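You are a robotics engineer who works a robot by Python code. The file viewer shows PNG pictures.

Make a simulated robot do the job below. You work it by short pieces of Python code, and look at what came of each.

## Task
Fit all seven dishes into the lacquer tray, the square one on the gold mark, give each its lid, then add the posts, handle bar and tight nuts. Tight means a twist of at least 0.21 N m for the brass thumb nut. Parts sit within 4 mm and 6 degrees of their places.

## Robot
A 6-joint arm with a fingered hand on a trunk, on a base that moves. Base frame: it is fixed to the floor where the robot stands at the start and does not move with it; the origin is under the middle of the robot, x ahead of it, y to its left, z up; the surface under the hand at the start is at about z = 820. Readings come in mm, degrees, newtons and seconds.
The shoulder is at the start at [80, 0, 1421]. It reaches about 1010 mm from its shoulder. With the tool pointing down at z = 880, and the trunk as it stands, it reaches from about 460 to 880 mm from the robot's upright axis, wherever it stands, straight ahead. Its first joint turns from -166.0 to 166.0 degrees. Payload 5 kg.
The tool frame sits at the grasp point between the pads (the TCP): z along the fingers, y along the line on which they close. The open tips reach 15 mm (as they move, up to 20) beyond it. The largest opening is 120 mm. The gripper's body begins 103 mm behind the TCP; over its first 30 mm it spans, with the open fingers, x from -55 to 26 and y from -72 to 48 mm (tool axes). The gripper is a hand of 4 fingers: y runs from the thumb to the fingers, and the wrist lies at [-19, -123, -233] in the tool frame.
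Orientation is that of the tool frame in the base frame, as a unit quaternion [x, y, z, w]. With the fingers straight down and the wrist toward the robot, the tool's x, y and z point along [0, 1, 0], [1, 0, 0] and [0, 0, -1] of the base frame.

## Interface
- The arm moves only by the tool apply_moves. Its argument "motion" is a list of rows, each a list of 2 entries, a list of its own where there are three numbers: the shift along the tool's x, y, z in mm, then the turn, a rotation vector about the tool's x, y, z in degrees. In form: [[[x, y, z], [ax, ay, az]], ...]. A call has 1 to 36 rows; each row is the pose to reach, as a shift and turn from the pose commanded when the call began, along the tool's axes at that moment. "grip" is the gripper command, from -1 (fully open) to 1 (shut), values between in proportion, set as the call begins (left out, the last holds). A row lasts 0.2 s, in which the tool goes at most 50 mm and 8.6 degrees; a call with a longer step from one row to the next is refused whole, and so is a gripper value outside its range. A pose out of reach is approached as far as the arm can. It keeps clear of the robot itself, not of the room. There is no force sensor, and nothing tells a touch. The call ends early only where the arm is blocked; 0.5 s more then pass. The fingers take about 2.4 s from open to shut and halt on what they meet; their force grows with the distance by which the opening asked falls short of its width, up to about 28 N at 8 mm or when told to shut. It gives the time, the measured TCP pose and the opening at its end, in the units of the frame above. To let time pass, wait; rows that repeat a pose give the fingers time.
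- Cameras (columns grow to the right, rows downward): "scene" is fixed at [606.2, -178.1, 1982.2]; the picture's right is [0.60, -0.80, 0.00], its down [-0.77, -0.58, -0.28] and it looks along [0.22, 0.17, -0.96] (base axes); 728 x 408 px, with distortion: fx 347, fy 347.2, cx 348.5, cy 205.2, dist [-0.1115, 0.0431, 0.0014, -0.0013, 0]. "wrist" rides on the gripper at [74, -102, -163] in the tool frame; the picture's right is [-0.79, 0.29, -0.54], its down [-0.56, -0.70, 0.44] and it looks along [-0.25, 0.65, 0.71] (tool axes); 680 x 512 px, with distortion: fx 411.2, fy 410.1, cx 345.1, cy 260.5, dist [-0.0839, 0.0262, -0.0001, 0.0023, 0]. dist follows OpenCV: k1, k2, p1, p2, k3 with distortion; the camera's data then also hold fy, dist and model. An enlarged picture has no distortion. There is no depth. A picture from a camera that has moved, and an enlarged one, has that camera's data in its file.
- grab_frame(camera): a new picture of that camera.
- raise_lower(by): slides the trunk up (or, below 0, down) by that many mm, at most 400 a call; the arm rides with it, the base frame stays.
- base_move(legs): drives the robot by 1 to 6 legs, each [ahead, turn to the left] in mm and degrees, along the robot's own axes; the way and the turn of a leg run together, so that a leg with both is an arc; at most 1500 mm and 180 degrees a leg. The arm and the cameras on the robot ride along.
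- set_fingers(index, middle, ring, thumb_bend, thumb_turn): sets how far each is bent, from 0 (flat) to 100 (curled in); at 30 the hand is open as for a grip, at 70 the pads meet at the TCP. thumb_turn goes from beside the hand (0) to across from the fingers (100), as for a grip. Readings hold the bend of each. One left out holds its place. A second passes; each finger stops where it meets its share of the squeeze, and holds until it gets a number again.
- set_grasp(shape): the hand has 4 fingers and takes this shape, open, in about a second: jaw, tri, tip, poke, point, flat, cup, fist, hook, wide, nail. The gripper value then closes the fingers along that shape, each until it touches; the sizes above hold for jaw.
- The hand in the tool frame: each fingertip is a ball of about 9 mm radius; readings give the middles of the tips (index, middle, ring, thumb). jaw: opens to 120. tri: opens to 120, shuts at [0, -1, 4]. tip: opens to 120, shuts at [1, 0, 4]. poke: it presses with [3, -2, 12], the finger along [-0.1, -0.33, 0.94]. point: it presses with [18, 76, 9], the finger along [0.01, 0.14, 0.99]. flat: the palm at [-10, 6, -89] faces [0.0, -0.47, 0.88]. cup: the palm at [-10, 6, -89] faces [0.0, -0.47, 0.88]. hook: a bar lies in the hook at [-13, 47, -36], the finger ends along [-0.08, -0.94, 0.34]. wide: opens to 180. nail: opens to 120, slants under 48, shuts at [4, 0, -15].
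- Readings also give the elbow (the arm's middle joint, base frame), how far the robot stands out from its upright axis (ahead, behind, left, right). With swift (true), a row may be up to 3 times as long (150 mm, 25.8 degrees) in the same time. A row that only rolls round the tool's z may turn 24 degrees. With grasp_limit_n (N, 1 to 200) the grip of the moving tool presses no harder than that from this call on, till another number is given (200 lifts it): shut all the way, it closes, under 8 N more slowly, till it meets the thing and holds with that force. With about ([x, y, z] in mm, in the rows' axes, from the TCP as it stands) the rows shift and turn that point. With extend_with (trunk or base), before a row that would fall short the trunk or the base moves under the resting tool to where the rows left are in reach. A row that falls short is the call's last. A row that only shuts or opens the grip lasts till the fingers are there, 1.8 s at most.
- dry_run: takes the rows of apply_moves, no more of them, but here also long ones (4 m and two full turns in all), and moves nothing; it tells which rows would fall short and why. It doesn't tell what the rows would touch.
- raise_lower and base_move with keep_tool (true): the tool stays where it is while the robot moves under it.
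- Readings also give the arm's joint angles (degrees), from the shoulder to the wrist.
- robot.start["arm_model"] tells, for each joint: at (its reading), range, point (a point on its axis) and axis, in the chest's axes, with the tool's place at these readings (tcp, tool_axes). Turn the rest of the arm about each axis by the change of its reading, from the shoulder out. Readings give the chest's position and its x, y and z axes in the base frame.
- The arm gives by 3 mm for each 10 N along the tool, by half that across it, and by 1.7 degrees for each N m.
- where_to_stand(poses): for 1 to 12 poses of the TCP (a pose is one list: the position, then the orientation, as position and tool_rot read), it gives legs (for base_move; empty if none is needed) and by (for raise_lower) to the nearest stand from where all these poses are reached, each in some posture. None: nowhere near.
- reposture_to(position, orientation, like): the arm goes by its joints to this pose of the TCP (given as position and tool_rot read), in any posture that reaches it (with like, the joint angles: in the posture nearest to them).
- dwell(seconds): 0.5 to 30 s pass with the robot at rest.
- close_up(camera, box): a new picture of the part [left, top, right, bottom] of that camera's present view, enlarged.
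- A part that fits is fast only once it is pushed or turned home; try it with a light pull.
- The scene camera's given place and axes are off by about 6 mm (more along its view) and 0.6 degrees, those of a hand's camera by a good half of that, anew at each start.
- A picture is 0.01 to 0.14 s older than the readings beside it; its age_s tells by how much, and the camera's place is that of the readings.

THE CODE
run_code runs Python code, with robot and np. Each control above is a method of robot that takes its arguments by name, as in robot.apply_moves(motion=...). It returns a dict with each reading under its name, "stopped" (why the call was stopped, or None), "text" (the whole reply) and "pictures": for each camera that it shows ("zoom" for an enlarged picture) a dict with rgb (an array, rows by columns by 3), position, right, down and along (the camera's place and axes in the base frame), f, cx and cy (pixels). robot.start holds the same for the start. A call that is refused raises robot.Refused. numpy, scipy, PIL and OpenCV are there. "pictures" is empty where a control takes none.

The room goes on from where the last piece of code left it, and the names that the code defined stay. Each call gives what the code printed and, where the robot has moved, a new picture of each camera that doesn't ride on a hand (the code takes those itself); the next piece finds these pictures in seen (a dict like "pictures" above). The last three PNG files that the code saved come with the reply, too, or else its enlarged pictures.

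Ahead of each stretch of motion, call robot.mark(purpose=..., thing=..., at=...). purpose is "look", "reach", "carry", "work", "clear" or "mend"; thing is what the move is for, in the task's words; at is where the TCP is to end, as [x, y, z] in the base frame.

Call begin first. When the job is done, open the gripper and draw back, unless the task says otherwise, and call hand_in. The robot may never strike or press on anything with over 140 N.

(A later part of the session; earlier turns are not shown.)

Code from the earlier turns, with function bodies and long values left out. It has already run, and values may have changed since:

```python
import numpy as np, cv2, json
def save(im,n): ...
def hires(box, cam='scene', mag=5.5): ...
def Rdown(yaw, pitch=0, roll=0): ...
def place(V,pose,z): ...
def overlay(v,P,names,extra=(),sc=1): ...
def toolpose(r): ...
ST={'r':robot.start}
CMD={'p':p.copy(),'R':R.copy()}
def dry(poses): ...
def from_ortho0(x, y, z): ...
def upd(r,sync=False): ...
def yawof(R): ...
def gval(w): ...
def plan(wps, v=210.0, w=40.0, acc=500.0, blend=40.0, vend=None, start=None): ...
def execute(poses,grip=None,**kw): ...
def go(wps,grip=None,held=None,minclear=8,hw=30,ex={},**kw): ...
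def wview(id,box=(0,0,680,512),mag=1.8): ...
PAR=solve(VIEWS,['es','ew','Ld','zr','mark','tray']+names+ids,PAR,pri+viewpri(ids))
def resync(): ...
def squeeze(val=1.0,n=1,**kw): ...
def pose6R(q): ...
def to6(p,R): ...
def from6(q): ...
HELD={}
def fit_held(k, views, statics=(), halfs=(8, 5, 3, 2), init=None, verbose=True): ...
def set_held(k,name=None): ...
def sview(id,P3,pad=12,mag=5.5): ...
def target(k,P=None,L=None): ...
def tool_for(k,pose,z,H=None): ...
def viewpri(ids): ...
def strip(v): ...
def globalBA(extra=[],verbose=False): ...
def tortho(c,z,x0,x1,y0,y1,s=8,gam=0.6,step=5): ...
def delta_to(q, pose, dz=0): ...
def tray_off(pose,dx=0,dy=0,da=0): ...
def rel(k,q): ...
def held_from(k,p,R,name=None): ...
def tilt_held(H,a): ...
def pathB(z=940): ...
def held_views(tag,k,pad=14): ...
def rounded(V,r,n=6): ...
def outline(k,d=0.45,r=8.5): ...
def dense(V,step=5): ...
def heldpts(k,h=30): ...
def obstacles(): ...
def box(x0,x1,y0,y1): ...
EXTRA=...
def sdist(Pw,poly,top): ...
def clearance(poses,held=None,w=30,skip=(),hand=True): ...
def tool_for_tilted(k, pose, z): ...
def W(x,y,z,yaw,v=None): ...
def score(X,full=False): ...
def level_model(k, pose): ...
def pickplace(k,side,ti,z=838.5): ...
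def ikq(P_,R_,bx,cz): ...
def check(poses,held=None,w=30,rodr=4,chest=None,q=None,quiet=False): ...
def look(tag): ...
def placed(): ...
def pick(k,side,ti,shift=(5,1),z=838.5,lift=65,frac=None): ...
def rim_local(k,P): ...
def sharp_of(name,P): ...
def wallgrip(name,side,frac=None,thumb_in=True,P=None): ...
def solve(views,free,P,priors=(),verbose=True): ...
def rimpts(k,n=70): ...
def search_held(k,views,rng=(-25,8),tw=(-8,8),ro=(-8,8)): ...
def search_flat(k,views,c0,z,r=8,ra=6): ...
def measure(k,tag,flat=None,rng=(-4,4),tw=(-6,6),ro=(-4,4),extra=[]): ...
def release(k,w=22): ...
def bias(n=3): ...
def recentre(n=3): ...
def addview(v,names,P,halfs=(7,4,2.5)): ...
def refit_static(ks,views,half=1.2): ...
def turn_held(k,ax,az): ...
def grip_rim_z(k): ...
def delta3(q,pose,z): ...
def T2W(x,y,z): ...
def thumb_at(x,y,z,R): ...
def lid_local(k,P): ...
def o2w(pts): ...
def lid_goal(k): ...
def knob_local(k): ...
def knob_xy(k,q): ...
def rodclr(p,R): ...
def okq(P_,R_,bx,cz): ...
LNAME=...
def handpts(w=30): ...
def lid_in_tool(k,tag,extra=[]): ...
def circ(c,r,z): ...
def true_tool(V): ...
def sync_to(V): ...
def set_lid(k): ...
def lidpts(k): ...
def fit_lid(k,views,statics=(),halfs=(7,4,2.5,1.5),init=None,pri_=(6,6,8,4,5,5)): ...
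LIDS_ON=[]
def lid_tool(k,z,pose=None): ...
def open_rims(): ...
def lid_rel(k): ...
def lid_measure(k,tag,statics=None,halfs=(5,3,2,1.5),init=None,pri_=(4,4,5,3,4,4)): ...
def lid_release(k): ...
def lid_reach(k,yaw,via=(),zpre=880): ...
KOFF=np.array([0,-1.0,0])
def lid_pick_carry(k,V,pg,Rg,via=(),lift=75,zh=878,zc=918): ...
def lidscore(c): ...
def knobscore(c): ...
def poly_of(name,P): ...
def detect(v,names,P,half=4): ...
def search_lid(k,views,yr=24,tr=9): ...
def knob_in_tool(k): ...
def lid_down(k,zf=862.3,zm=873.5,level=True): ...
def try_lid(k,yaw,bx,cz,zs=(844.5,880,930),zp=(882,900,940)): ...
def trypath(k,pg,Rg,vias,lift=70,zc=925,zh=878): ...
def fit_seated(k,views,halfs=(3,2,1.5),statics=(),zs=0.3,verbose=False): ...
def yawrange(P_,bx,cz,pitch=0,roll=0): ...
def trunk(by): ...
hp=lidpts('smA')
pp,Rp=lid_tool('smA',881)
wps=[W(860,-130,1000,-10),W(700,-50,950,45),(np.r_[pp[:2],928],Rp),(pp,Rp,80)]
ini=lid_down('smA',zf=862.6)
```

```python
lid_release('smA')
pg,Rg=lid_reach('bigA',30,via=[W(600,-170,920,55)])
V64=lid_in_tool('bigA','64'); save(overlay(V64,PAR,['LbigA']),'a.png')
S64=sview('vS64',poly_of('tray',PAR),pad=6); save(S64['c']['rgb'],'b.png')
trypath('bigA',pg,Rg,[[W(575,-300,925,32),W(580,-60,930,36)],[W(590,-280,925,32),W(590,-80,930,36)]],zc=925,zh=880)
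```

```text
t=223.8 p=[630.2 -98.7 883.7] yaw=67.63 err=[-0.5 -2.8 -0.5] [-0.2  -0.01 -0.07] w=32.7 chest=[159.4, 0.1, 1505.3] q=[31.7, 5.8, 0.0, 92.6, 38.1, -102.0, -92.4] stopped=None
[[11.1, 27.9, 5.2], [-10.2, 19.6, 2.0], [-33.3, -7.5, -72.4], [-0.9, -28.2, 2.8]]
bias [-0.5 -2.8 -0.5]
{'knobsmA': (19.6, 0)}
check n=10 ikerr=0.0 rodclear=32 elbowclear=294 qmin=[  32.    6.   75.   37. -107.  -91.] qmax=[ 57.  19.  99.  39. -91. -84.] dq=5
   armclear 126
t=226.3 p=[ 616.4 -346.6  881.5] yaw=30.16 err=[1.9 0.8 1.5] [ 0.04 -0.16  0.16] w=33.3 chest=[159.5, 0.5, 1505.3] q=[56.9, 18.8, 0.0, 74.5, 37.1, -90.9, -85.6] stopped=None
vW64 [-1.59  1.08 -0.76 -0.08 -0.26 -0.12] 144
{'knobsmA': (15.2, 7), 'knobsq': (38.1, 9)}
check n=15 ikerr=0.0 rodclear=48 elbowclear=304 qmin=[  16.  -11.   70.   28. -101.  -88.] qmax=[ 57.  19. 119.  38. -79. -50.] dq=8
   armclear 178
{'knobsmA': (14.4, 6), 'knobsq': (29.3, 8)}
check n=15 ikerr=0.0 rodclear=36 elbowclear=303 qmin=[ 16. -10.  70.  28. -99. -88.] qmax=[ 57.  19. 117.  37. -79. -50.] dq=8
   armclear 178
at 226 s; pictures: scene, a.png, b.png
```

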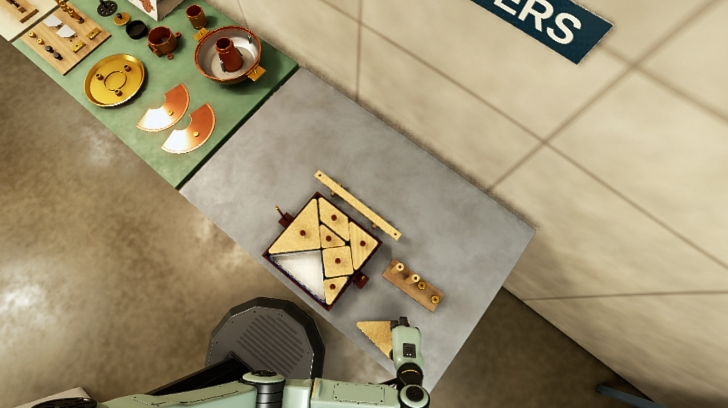

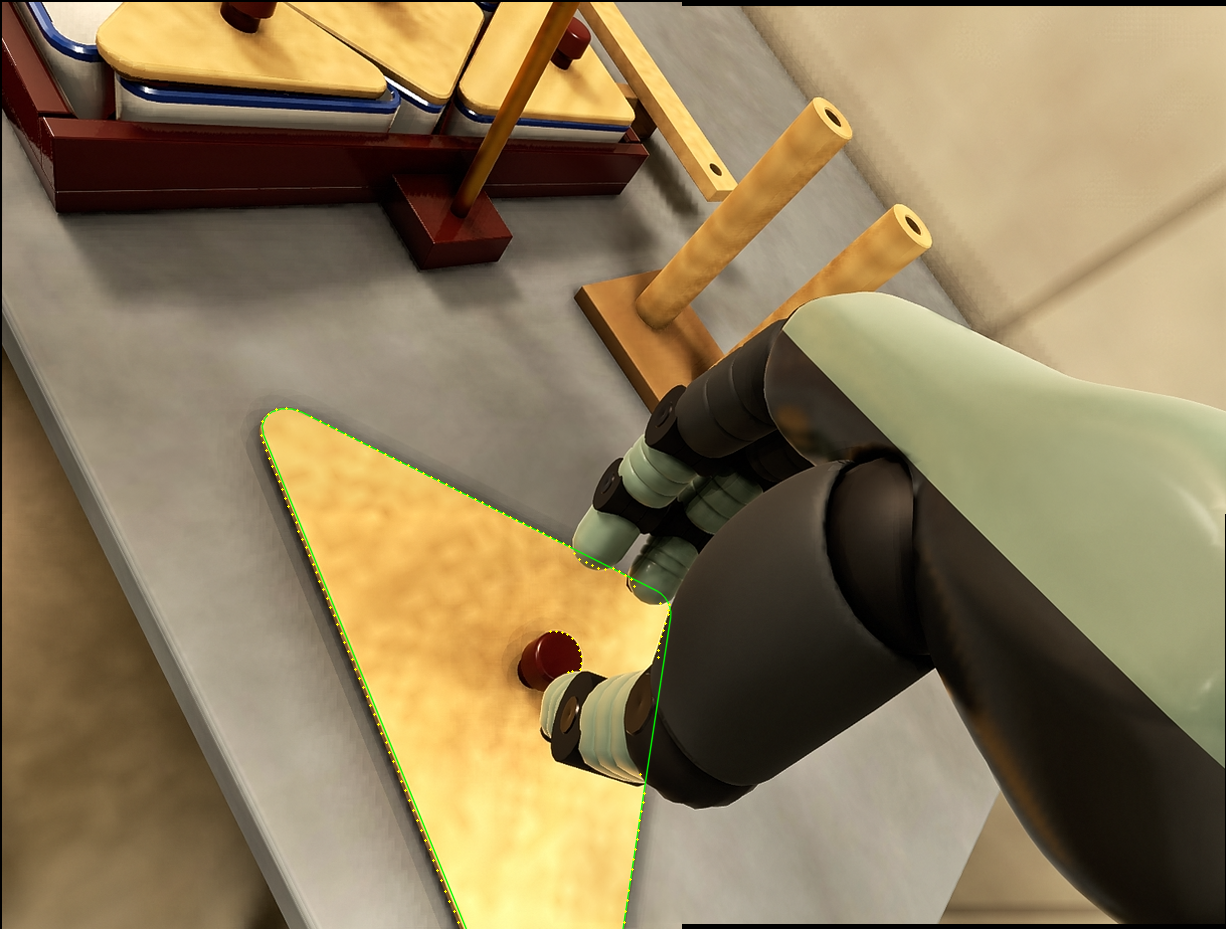

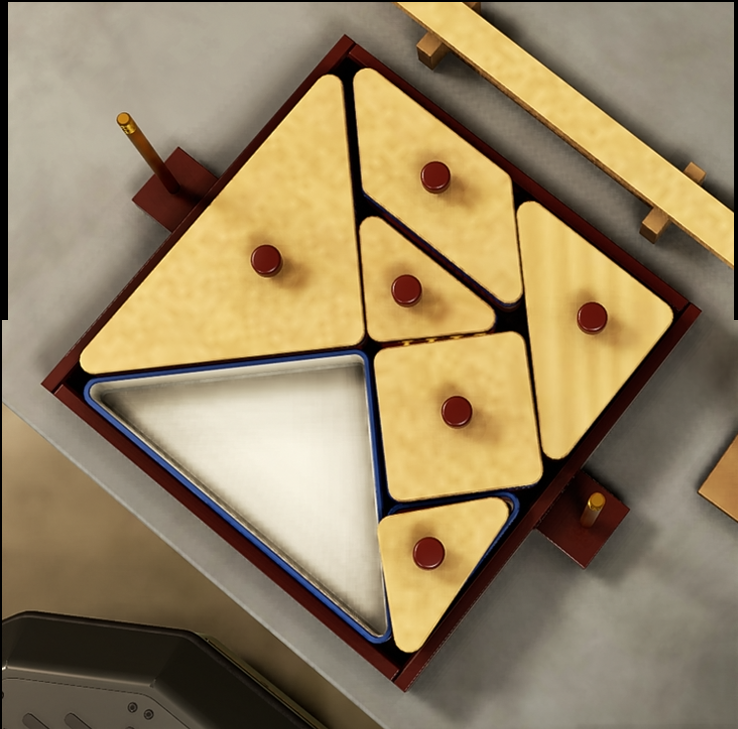

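```python
n='LsmA'; best=None
PAR[n]=np.array([623.5,-109,-2,868.5,0,0]); q0=PAR[n].copy()
S64b=sview('vS64b',poly_of('smA1',PAR),pad=8)
V64b=dict(id='vW64',kind='wrist',c=hires([30,0,370,100],cam='wrist',mag=4),r=ST['r'])
for h in (5,4,3,2,1.5):
    S64b['obs']=detect(S64b,[n],PAR,half=h); V64b['obs']=detect(V64b,[n],PAR,half=h) if h<3.5 else []
    PAR.update(solve([S64b,V64b],[n],PAR,[lambda Q:(Q[n]-q0)/np.array((6,6,8,3,5,5))],verbose=h==1.5))
print(lid_rel('smA'))
save(overlay(V64b,PAR,[n,'smA1','sq1','med1']),'a.png'); save(overlay(S64b,PAR,[n]),'b.png'); save(V64b['c']['rgb'],'c.png')
```

```text
LsmA [623.63, -106.0, 2.62, 868.33, 3.03, 4.08] +- [0.09, 0.08, 0.16, 0.22, 0.65, 0.25]
vS64b/LsmA:0.16/53 vS64b/LsmA_b:0.13/33 vS64b/LsmA_k:0.15/12 vW64/LsmA:0.32/12 vW64/LsmA_b:0.08/35
(array([-6.57,  1.13,  4.46]), array([868.33,   3.03,   4.08]))
at 226 s; pictures: a.png, b.png, c.png
```

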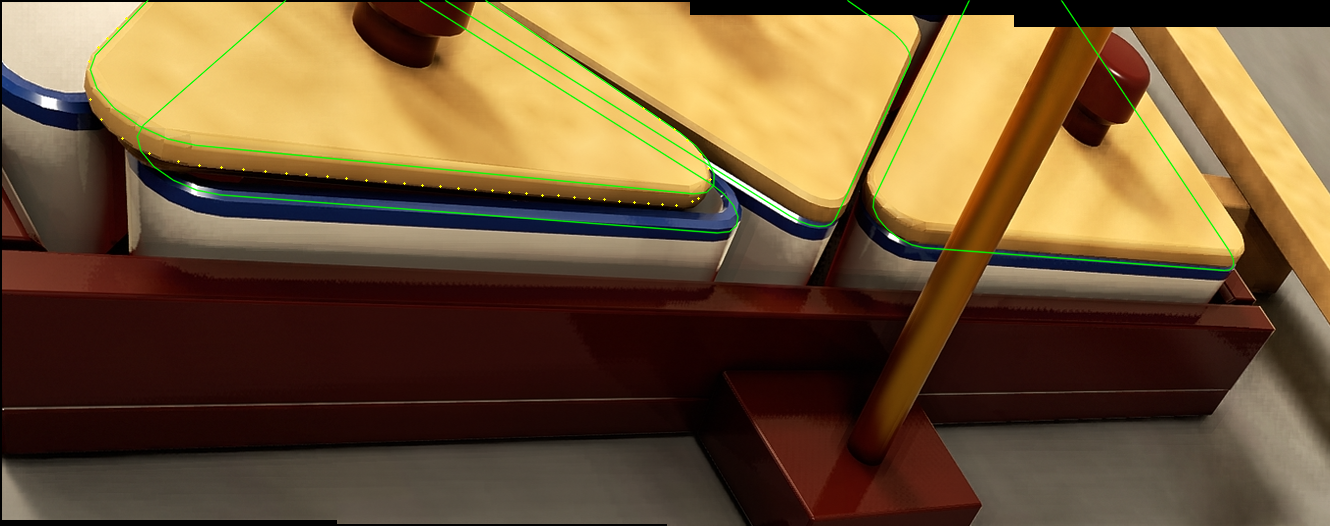

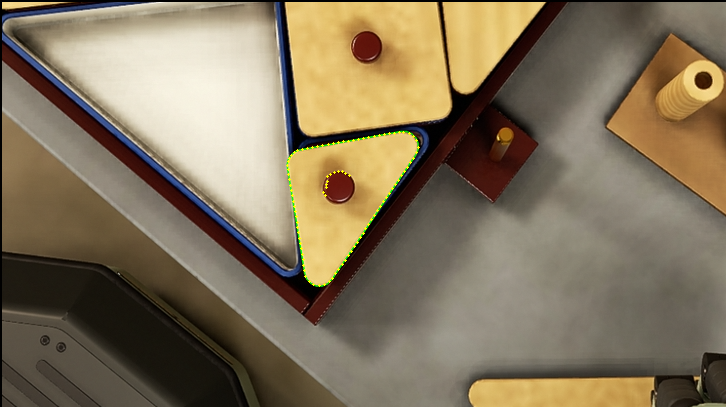

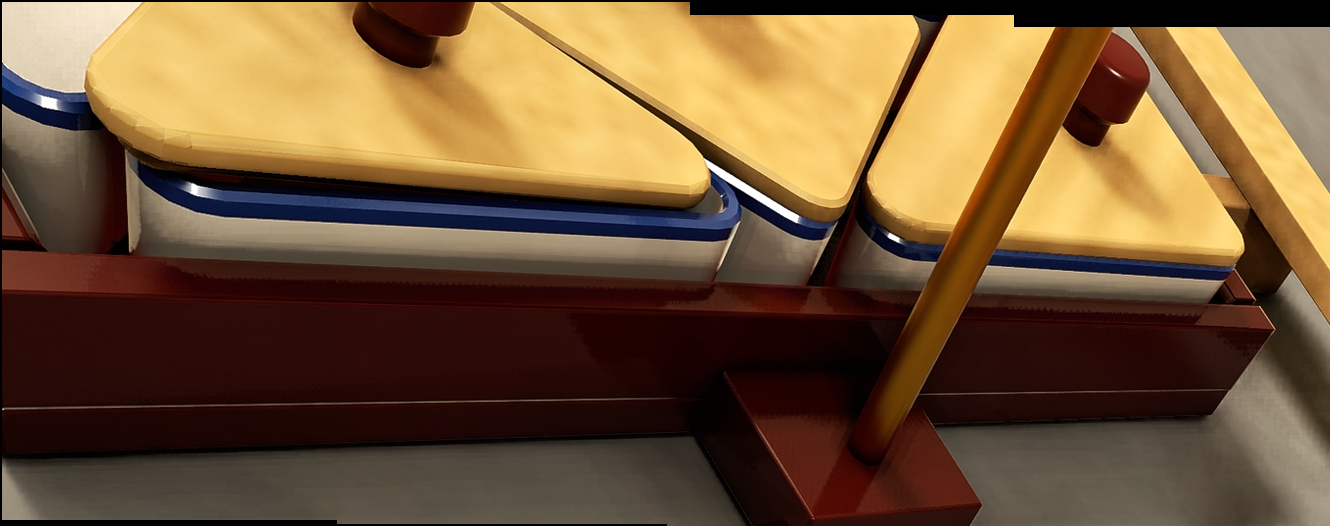

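```python
LIDS_ON.remove('smA'); EXTRA[:]=[e for e in EXTRA if e[2] not in('lidsmA','knobsmA')]
k='smA'; p,R=from6(PAR['LsmA']); kn=p+R@np.r_[knob_local(k),14]
Rg=Rdown(35); pg=kn+[0,0,4.9]-Rg@KOFF; print(KOFF,kn,pg)
robot.mark(purpose='mend',thing=LNAME[k],at=[float(v) for v in pg])
wps=[W(605,-260,915,32),W(603,-150,925,35),(pg+[0,0,36],Rg,100)]
ps=plan(wps,blend=14); print(clearance(ps,w=32))
go(wps,blend=14)
V65=wview('vW65'); addview(V65,['bigA1'],PAR,halfs=(5,2.5))
q0=PAR['LsmA'].copy()
for h in (3,2,1.5):
    V65['obs']=detect(V65,['LsmA','bigA1'],PAR,half=h)
    PAR.update(solve([V65,S64b,V64b],['LsmA','vW65'],PAR,viewpri(['vW65'])+[lambda Q:(Q['LsmA']-q0)/np.array((6,6,8,3,5,5))],verbose=h==1.5))
save(overlay(V65,PAR,['LsmA','bigA1']),'a.png')
```

```text
[ 0. -1.  0.] [ 624.39094418 -101.50537272  882.56467899] [ 625.21009623 -100.93179628  887.46467899]
{}
check n=10 ikerr=0.0 rodclear=33 elbowclear=301 qmin=[ 32.  -3.  77.  34. -97. -84.] qmax=[ 56.  17. 110.  37. -90. -62.] dq=8
   armclear 181
t=228.7 p=[624.4 -97.3 922.8] yaw=35.08 err=[-0.8  3.6 -0.7] [-0.21 -0.15  0.08] w=33.3 chest=[159.4, 0.4, 1505.3] q=[32.0, -4.0, 0.0, 110.5, 33.4, -90.0, -62.1] stopped=None
vW65 [-0.04 -0.22  0.17  0.11  0.15  0.04] 184
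LsmA [623.69, -106.13, 2.67, 868.49, 3.42, 4.73] +- [0.08, 0.07, 0.13, 0.16, 0.38, 0.21]
vW65 [-0.83, -0.5, 0.01, 0.09, 0.0, 0.12] +- [0.38, 0.46, 0.26, 0.09, 0.08, 0.05]
vW65/LsmA:0.14/42 vW65/LsmA_b:0.26/27 vW65/LsmA_k:0.01/10 vW65/bigA1:0.08/184 vS64b/LsmA:0.11/53 vS64b/LsmA_b:0.17/33 vS64b/LsmA_k:0.24/12 vW64/LsmA:0.23/12 vW64/LsmA_b:0.31/35
at 229 s; pictures: scene, a.png
```

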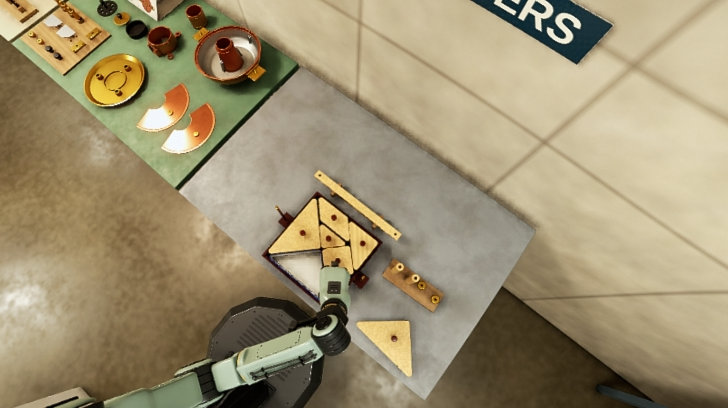

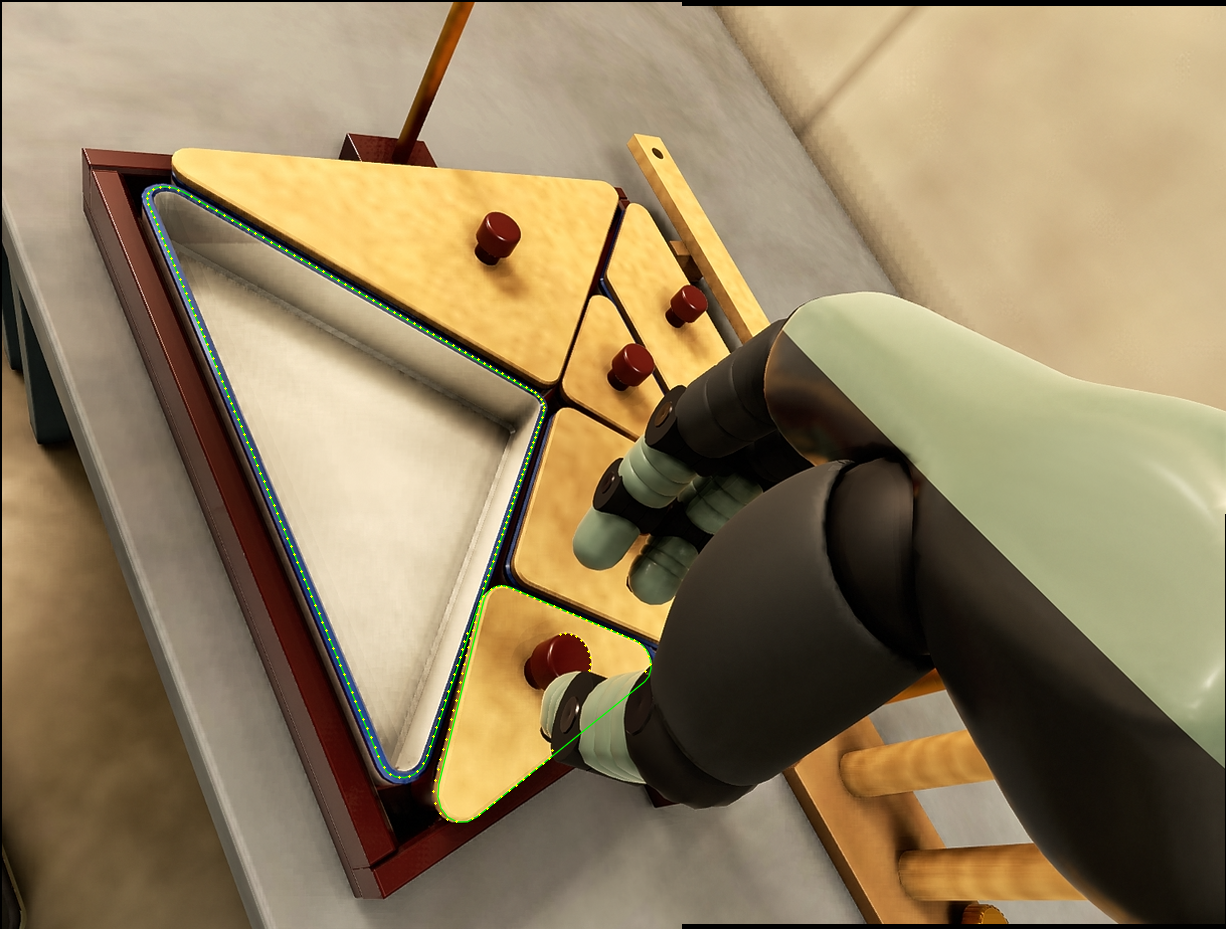

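```python
p,R=from6(PAR['LsmA']); kn=p+R@np.r_[knob_local(k),14]; pg=kn+[0,0,4.9]-Rg@KOFF
sync_to(V65)
go([(pg+[0,0,15],Rg),(pg,Rg)],v=80,blend=5)
squeeze(n=4,grasp_limit_n=8)
tp,tR=toolpose(ST['r']); HELD['LsmA']=(Rg.T@(p-pg),Rg.T@R)
q=PAR['LsmA'].copy()
go([(CMD['p']+[0,0,6],CMD['R']),delta3(q,PAR['smA1'],875)],v=40,w=20,blend=2,hw=10)
V66,S66=lid_measure('smA','66'); print(knob_in_tool('smA'))
```

```text
cmd->true [-1.3  4.1 -1. ] [-0.35 -0.12  0.12]
check n=3 ikerr=0.0 rodclear=33 elbowclear=328 qmin=[ 32.  -4. 105.  34. -89. -66.] qmax=[ 32.  -4. 109.  34. -85. -63.] dq=2
   armclear 156
t=229.6 p=[ 626.4 -103.7  888.9] yaw=34.97 err=[ 1.  -2.5  1.3] [-0.11 -0.2  -0.03] w=33.7 chest=[158.9, 0.4, 1505.4] q=[32.7, -3.9, 0.0, 104.7, 33.9, -85.6, -65.7] stopped=None
t=231.3 p=[ 626.6 -103.8  888.8] yaw=35.08 err=[ 1.2 -2.6  1.2] [-0.21 -0.41  0.08] w=7.5 chest=[159.0, 0.3, 1505.3] q=[32.8, -3.9, 0.0, 104.7, 34.1, -85.4, -65.8] stopped=None
[[12.0, 13.7, 5.7], [-11.7, 7.9, 4.0], [-33.3, -8.1, -67.2], [-1.0, -16.1, 3.0]] [67.0, 70.0, 96.0, 66.0, 100.0]
check n=3 ikerr=0.0 rodclear=34 elbowclear=330 qmin=[ 31.  -8. 106.  32. -85. -65.] qmax=[ 32.  -4. 109.  34. -78. -64.] dq=4
   armclear 161
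t=232.4 p=[ 632.4 -103.5  893.3] yaw=30.54 err=[ 1.6 -2.5 -0.6] [ 0.    0.14 -0.04] w=6.6 chest=[159.5, 0.2, 1505.3] q=[31.0, -7.7, 0.0, 108.7, 31.8, -77.7, -63.6] stopped=None
LsmA [632.02, -106.32, -0.83, 871.67, -2.41, 0.54] +- [0.63, 0.23, 0.76, 0.62, 0.8, 2.25]
vW66 [0.02, 0.34, -0.68, 0.02, 0.06, 0.03] +- [0.34, 0.48, 0.28, 0.1, 0.08, 0.06]
vW66/LsmA:0.03/13 vW66/LsmA_b:0.04/28 vW66/LsmA_k:0.07/13 vW66/bigA1:0.05/189 vW66/smA1:0.31/29
LID rel (array([1.82, 0.81, 1.01]), array([ 8.7167e+02, -2.4100e+00,  5.4000e-01])) [[12.0, 13.7, 5.7], [-11.7, 7.9, 4.0], [-34.1, -5.4, -77.2], [-1.0, -16.1, 3.0]]
[3.4 1.1 7.6]
at 232 s; pictures: scene, a.png, b.png
```

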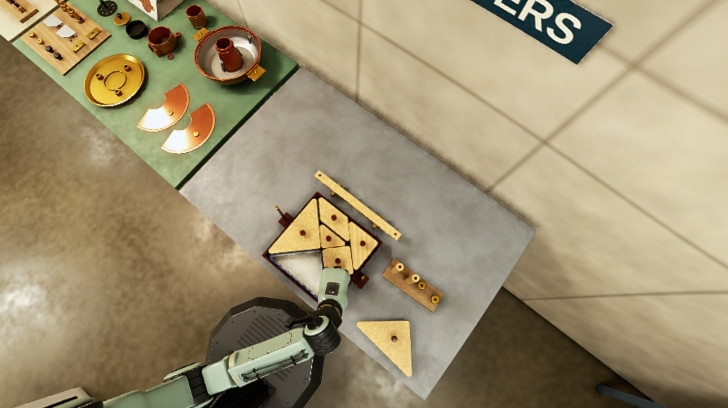

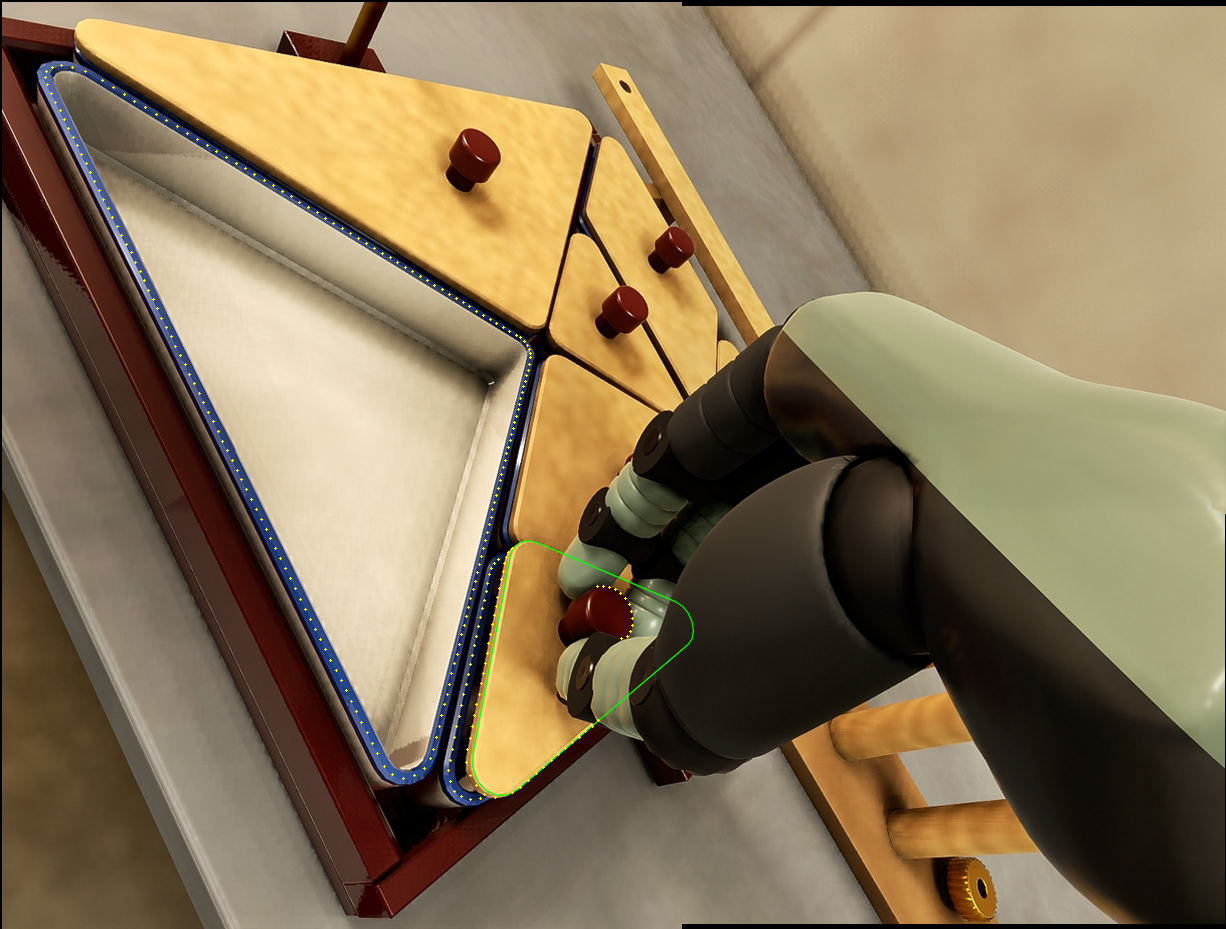

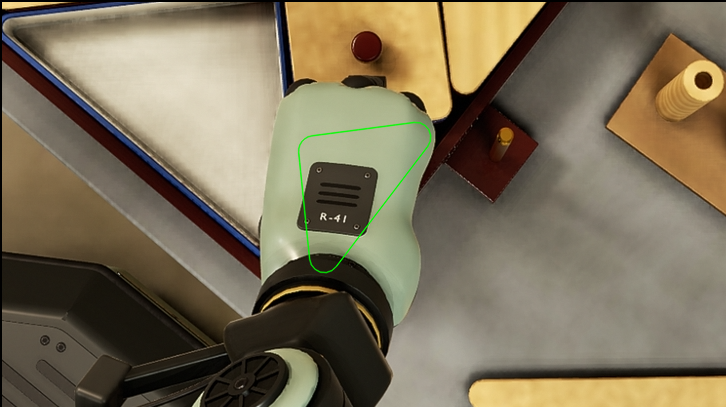

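```python
q=PAR['LsmA'].copy(); d=PAR['smA1']
go([delta3(q,d,870),delta3(q,d,863.0)],v=25,w=15,blend=1,hw=10)
V67,S67=lid_measure('smA','67',init=np.r_[d,864,0,0],halfs=(3,2,1.5)); print(knob_in_tool('smA'))
z=hires([220,280,360,470],cam='wrist',mag=4); save(z['rgb'],'b.png')
```

```text
check n=3 ikerr=0.0 rodclear=33 elbowclear=346 qmin=[ 32.  -8. 107.  34. -78. -65.] qmax=[ 33.  -8. 108.  34. -77. -64.] dq=1
   armclear 169
t=233.4 p=[ 630.9 -105.7  886.1] yaw=29.66 err=[ 2.  -2.9  0.7] [-0.21 -0.17  0.16] w=6.6 chest=[159.4, 0.5, 1505.3] q=[33.0, -7.9, 0.0, 106.9, 34.6, -76.8, -65.1] stopped=None
LsmA [630.84, -107.48, -1.13, 863.54, -0.14, -0.53] +- [0.45, 0.19, 0.34, 0.59, 0.67, 0.75]
vW67 [-0.05, 0.68, -0.79, 0.05, 0.05, 0.04] +- [0.34, 0.47, 0.3, 0.1, 0.08, 0.07]
vW67/LsmA:0.05/22 vW67/LsmA_b:0.06/27 vW67/LsmA_k:0.07/13 vW67/bigA1:0.07/189
LID rel (array([ 0.65, -0.36,  0.71]), array([ 8.6354e+02, -1.4000e-01, -5.3000e-01])) [[12.0, 13.7, 5.7], [-11.7, 7.9, 4.0], [-33.1, -4.7, -78.4], [-1.0, -16.1, 3.0]]
[3.7 1.1 8.4]
at 233 s; pictures: scene, a.png, b.png
```

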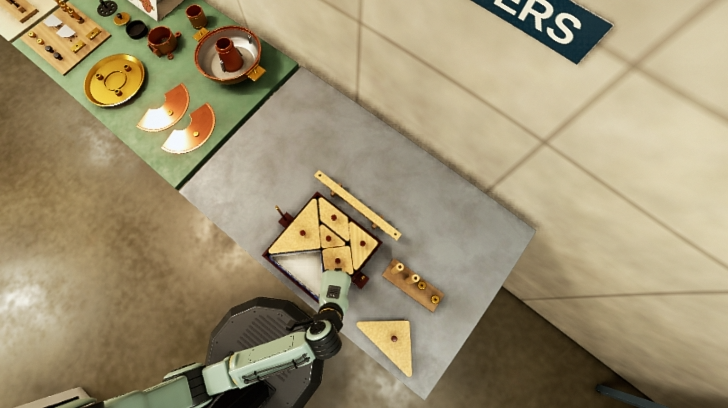

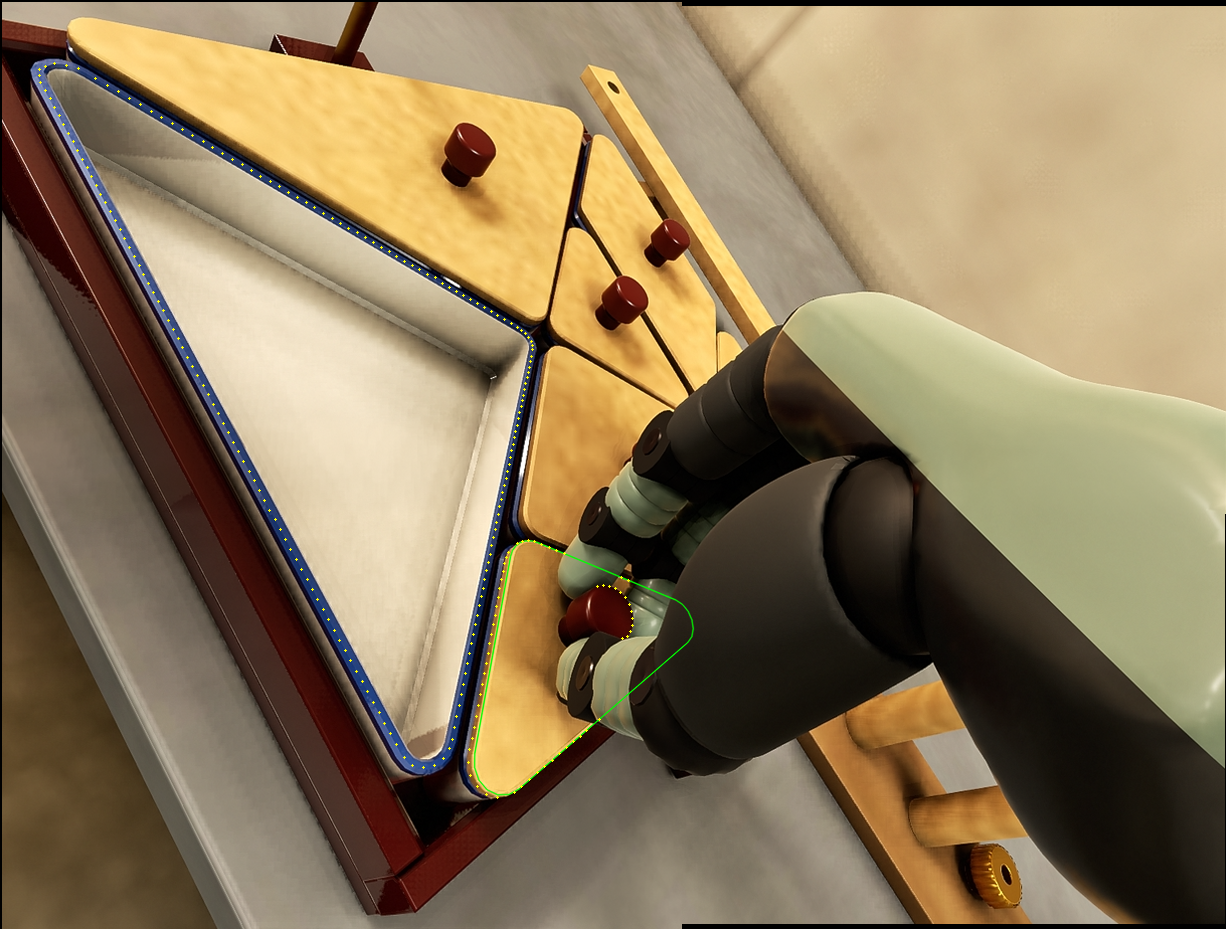

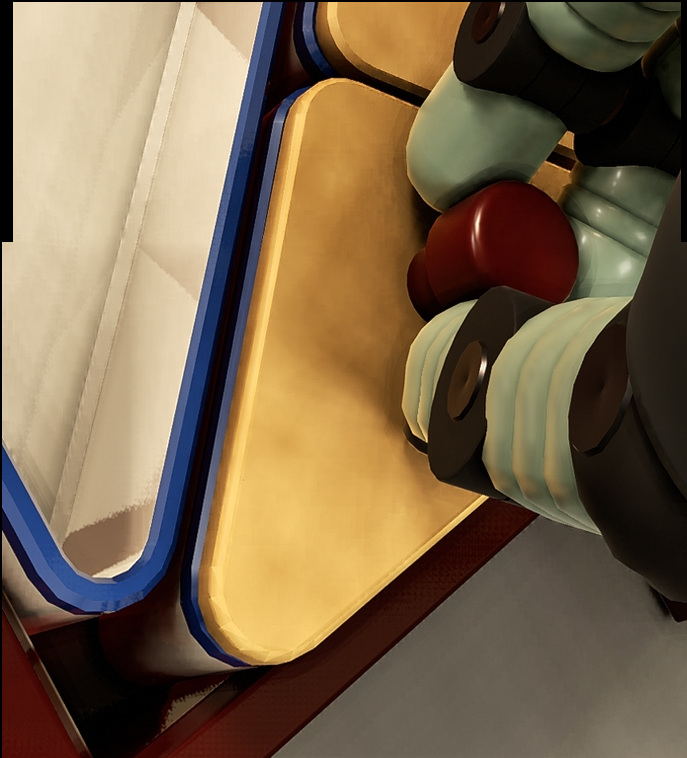

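```python
def lid_release2(k):
    robot.mark(purpose='clear',thing=LNAME[k],at=[float(v) for v in CMD['p']+[0,0,35]])
    r=robot.apply_moves(motion=[[[0,0,0],[0,0,0]]],grip=gval(34)); upd(r); print(r['fingertips'])
    LIDS_ON.append(k)
    kx=knob_xy(k,PAR['L'+k]); EXTRA.append((place(outline(k),PAR['L'+k],0)[:,:2],864.3,'lid'+k)); EXTRA.append((circ(kx,9,0)[::2,:2],885,'knob'+k))
lid_release2('smA')
V68=wview('vW68'); fit_seated('smA',[V68],statics=['bigA1'],zs=3,verbose=True); save(overlay(V68,PAR,['LsmA']),'a.png')
print(robot.grab_frame(camera='wrist').keys())
```

```text
t=235.1 p=[ 631.  -105.7  886.3] yaw=29.49 err=[ 2.1 -2.9  0.9] [-0.4  -0.06 -0.01] w=42.0 chest=[159.2, 0.4, 1505.4] q=[32.9, -7.8, 0.0, 106.9, 34.4, -76.8, -64.9] stopped=None
[[10.9, 26.4, 4.5], [-11.3, 26.2, 4.1], [-33.7, -10.0, -65.3], [0.5, -34.1, 3.2]]
LsmA [630.7, -107.62, -1.31, 862.4, 0.58, 1.53] +- [0.46, 0.19, 0.27, 0.6, 0.53, 0.56]
vW68 [-1.11, 0.09, -0.23, 0.01, 0.13, 0.05] +- [0.34, 0.47, 0.3, 0.1, 0.08, 0.07]
vW68/LsmA:0.16/28 vW68/LsmA_b:0.08/27 vW68/LsmA_k:0.07/13 vW68/bigA1:0.05/189
smA [ 0.5  -0.5   0.53] [8.624e+02 5.800e-01 1.530e+00]
dict_keys(['stopped', 'text', 'taken', 'pictures'])
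at 235 s; pictures: scene, a.png
```

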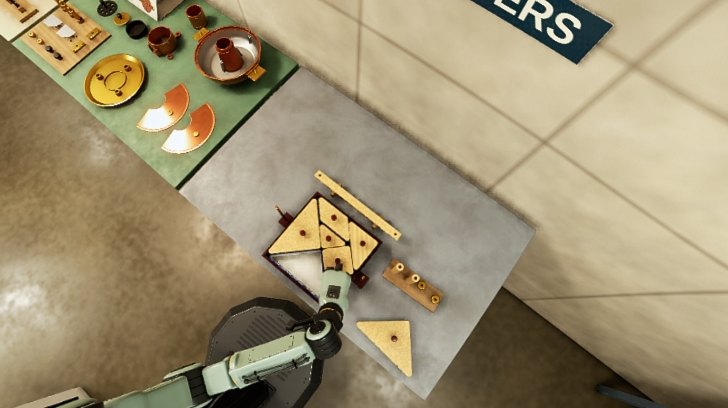

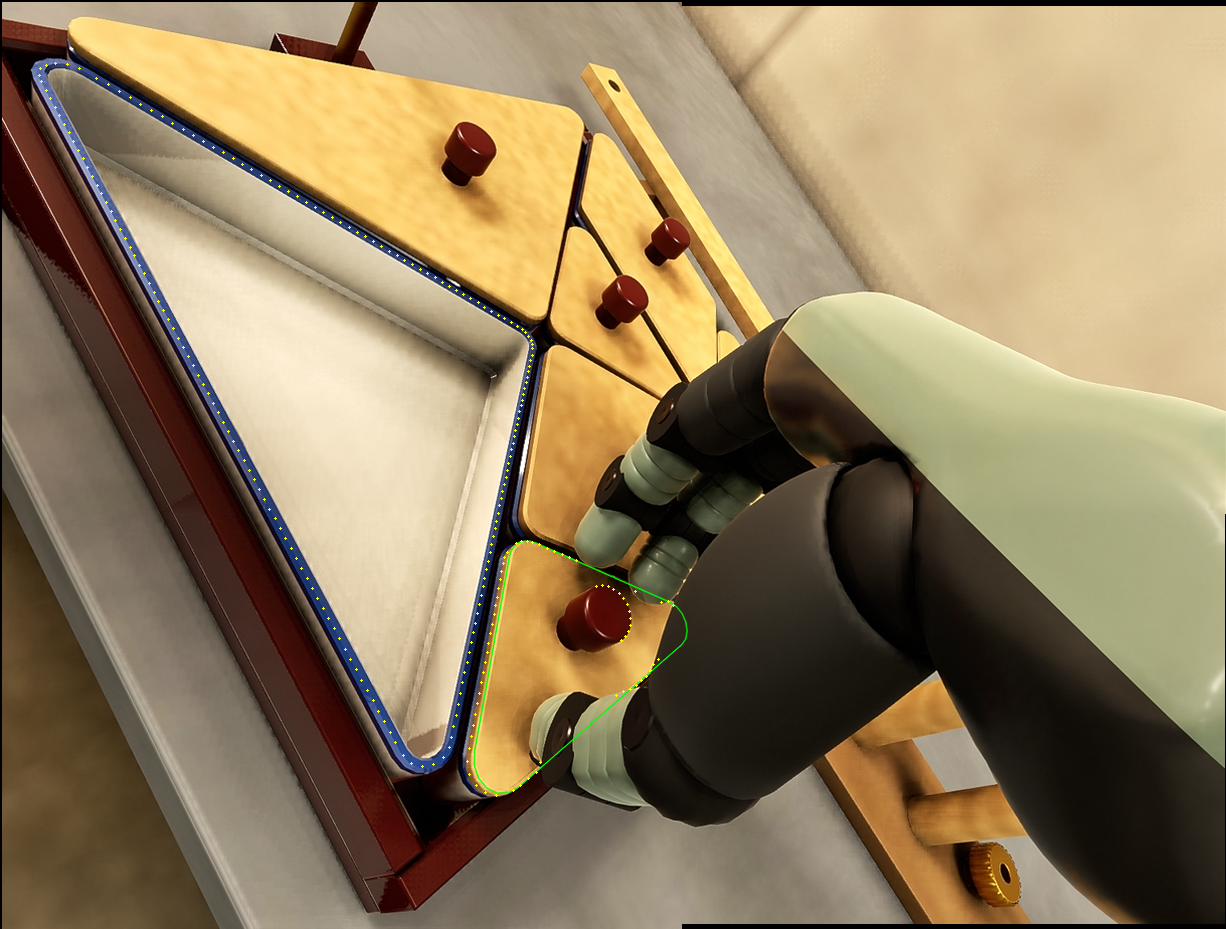

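```python
NV68=dict(id='vW68',kind='wrist',c=hires([450,360,600,512],cam='wrist',mag=5),r=ST['r']); save(NV68['c']['rgb'],'b.png')
sync_to(V68)
pg,Rg=lid_reach('bigA',30,via=[W(600,-180,925,30)])
V69=lid_in_tool('bigA','69'); save(overlay(V69,PAR,['LbigA']),'a.png')
S69=sview('vS69',poly_of('tray',PAR),pad=6); save(S69['c']['rgb'],'c.png')
```

```text
cmd->true [ 1.  -2.3  0. ] [-0.41  0.06  0.07]
{'knobsmA': (22.9, 0)}
check n=10 ikerr=0.0 rodclear=29 elbowclear=302 qmin=[ 33.  -8.  74.  34. -95. -86.] qmax=[ 57.  19. 111.  37. -79. -62.] dq=8
   armclear 175
t=237.8 p=[ 612.8 -348.8  880.8] yaw=29.90 err=[-1.7 -1.4  0.8] [ 0.2  -0.11 -0.1 ] w=35.8 chest=[159.3, 0.6, 1505.3] q=[57.2, 18.7, 0.0, 74.7, 37.1, -91.1, -85.6] stopped=None
vW69 [-1.52  1.45 -1.04 -0.1  -0.25  0.01] 137
at 238 s; pictures: scene, b.png, a.png, c.png
```

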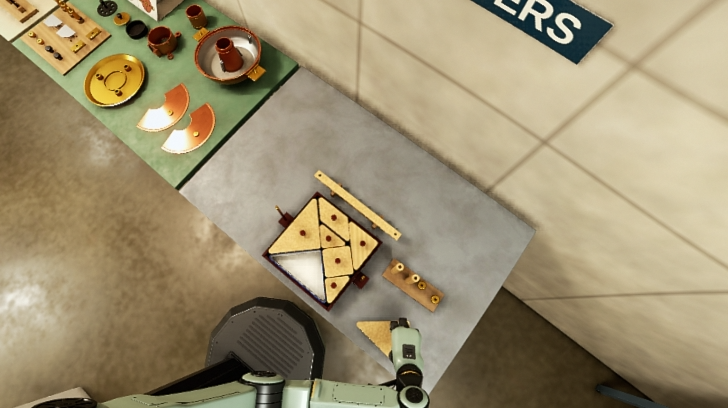

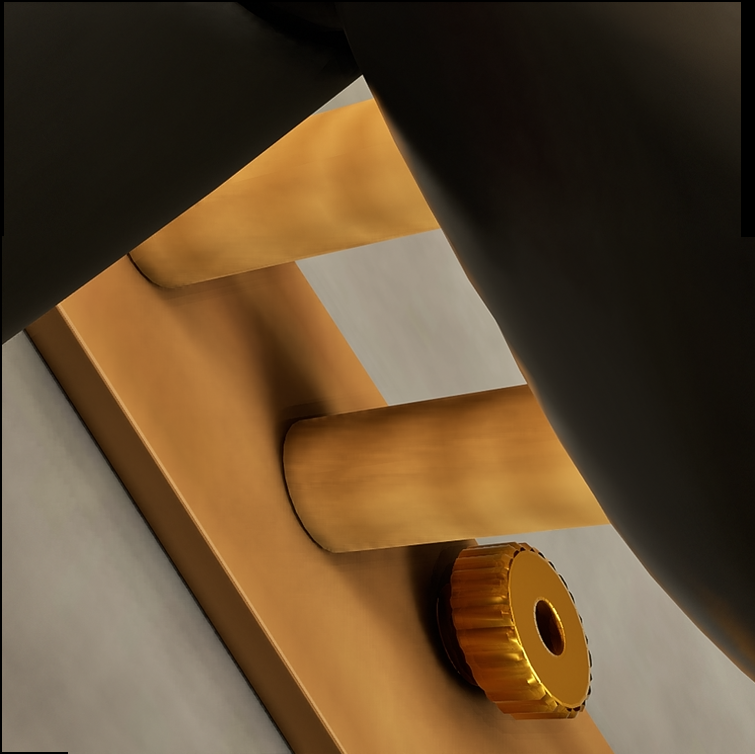

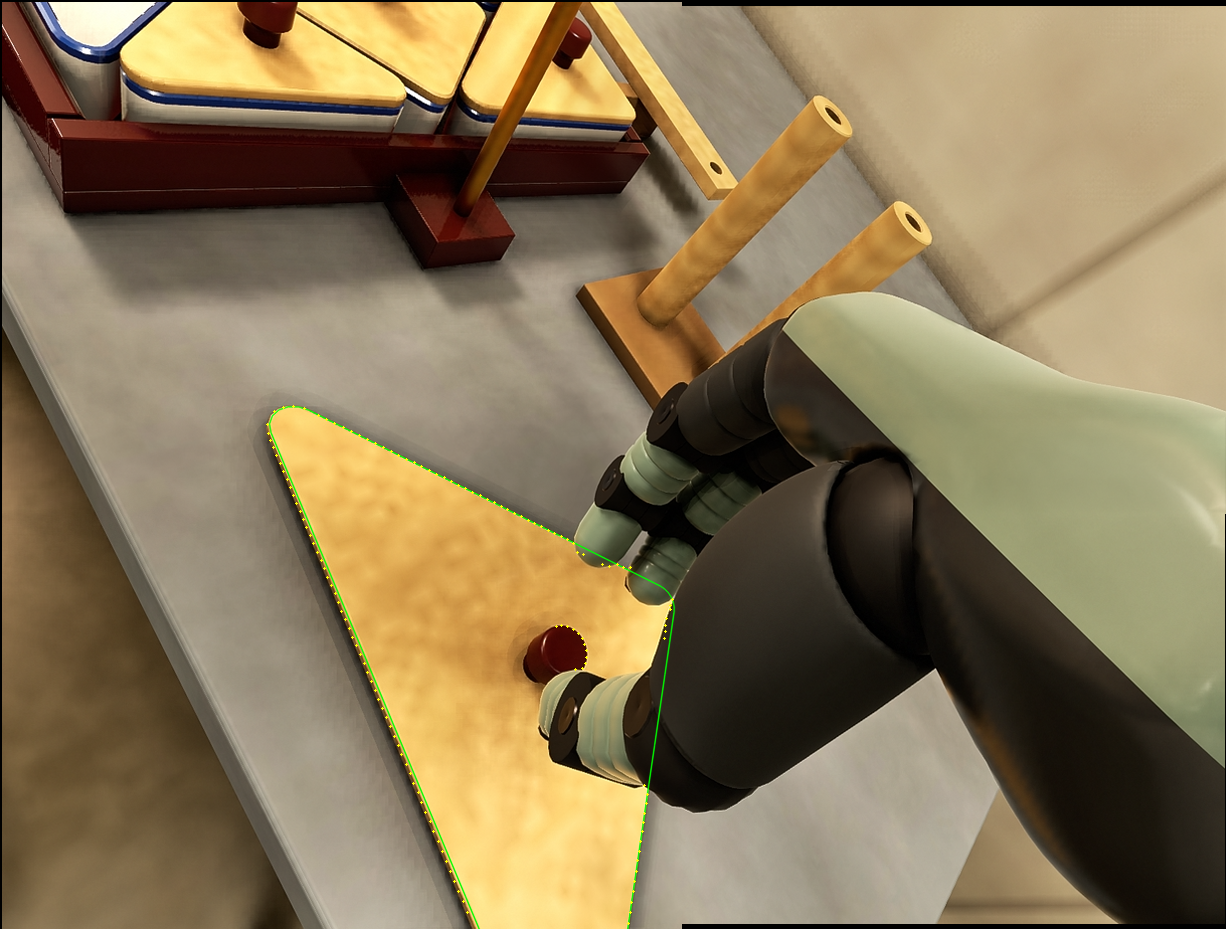

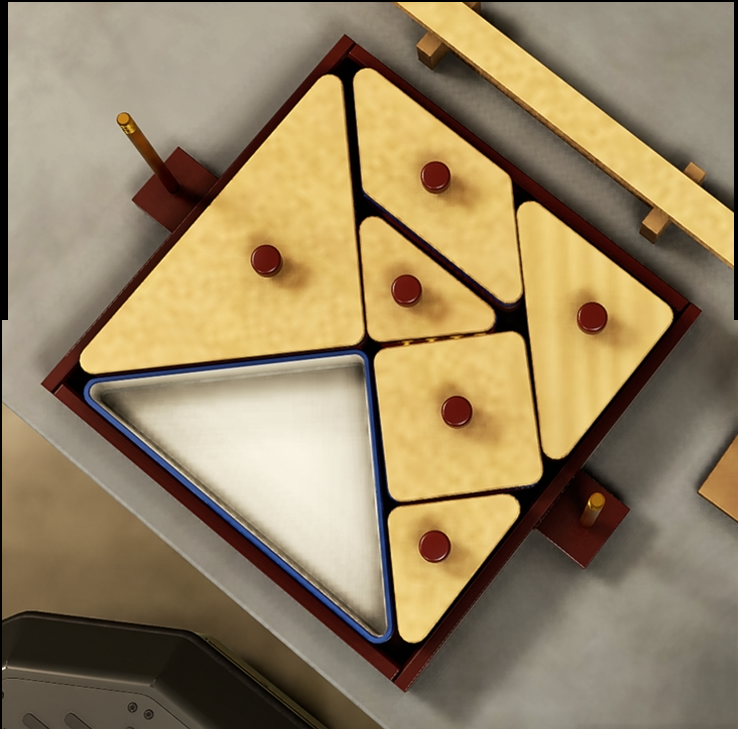

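```python
PV69=dict(id='vW69',kind='wrist',c=hires([310,30,560,240],cam='wrist',mag=4.5),r=ST['r'])
RV69=dict(id='vW69',kind='wrist',c=hires([200,0,340,160],cam='wrist',mag=4.5),r=ST['r'])
k='bigA'; sync_to(V69)
go([(pg+[0,0,15],Rg),(pg,Rg)],v=80,blend=5)
squeeze(n=4,grasp_limit_n=14); set_lid(k); hp=lidpts(k)
pp,Rp=lid_tool(k,880); robot.mark(purpose='carry',thing=LNAME[k],at=[float(v) for v in pp-[0,0,14]])
wps=[(CMD['p']+[0,0,62],CMD['R'],120),W(580,-290,933,32),W(585,-70,935,36),(np.r_[pp[:2],928],Rp),(pp,Rp,80)]
ps=plan(wps,blend=14,v=200,acc=450); cl=clearance(ps[2:],hp,w=10); print(cl); assert min(v[0] for v in cl.values())>0
go(wps,held=hp,hw=10,blend=14,v=200,acc=450)
V70,S70=lid_measure('bigA','70',statics=['bigA1','LbigB']); print(knob_in_tool(k))
```

```text
cmd->true [-3.1 -2.1  0.7] [ 0.17 -0.38 -0.15]
check n=3 ikerr=0.0 rodclear=138 elbowclear=305 qmin=[ 57.  19.  68.  37. -89. -89.] qmax=[ 57.  19.  73.  37. -86. -87.] dq=3
   armclear 257
t=238.7 p=[ 617.9 -346.4  845.8] yaw=29.90 err=[3.4 1.  1.3] [ 0.2  -0.11 -0.1 ] w=35.6 chest=[159.1, 0.2, 1505.4] q=[56.6, 19.5, 0.0, 67.6, 37.2, -85.7, -89.0] stopped=None
t=240.0 p=[ 617.7 -346.4  846.1] yaw=29.90 err=[3.2 1.  1.6] [-0.04  0.16 -0.1 ] w=9.2 chest=[158.8, 0.5, 1505.3] q=[56.5, 19.4, 0.0, 67.8, 36.9, -85.7, -88.8] stopped=None
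[[12.1, 9.5, 4.3], [-12.2, 10.8, 4.0], [-32.8, -7.5, -66.1], [0.0, -17.6, 3.8]] [69.0, 69.0, 95.0, 65.0, 100.0]
{'lidsmA': (9.1, 12), 'knobsmA': (18.3, 8), 'lidsq': (9.6, 12), 'knobsq': (37.4, 9), 'bigA1': (9.7, 12), 'smA1': (11.8, 12), 'sq1': (12.2, 12), 'bigB1': (11.3, 12), 'smB1': (18.0, 12), 'lidsmB': (15.5, 12), 'lidbigB': (7.8, 12), 'wall': (20.5, 12), 'knobsmB': (34.8, 12)}
check n=15 ikerr=0.0 rodclear=45 elbowclear=304 qmin=[  15.  -10.   70.   28. -101.  -88.] qmax=[ 57.  19. 118.  38. -79. -49.] dq=9
   armclear 178
t=243.5 p=[630.2   7.9 900.1] yaw=35.74 err=[ 3.6  2.4 -0.4] [-0.04 -0.1   0.27] w=7.9 chest=[159.6, 0.3, 1505.3] q=[14.8, -9.5, 0.0, 112.0, 28.1, -78.4, -50.2] stopped=None
LbigA [619.17, 8.49, -1.62, 879.81, -1.76, 1.7] +- [0.09, 0.15, 0.06, 0.42, 0.32, 0.84]
vW70 [0.45, -0.18, 0.72, 0.06, 0.11, 0.01] +- [0.44, 0.43, 0.32, 0.08, 0.09, 0.08]
vW70/LbigA:0.64/5 vW70/LbigA_b:0.06/55 vW70/LbigA_k:0.09/12 vW70/LbigB:0.12/91 vW70/LbigB_b:1.13/2 vW70/LbigB_k:0.20/13 vW70/bigA1:0.04/56 vS70/LbigA:0.07/47 vS70/LbigA_b:0.10/56
LID rel (array([7.01, 4.54, 0.06]), array([879.81,  -1.76,   1.7 ])) [[11.8, 10.3, 4.5], [-11.1, 9.6, 3.7], [-33.5, -4.6, -78.1], [-0.3, -15.5, 3.2]]
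[0.7 0.3 6.6]
at 243 s; pictures: scene, a.png, b.png
```

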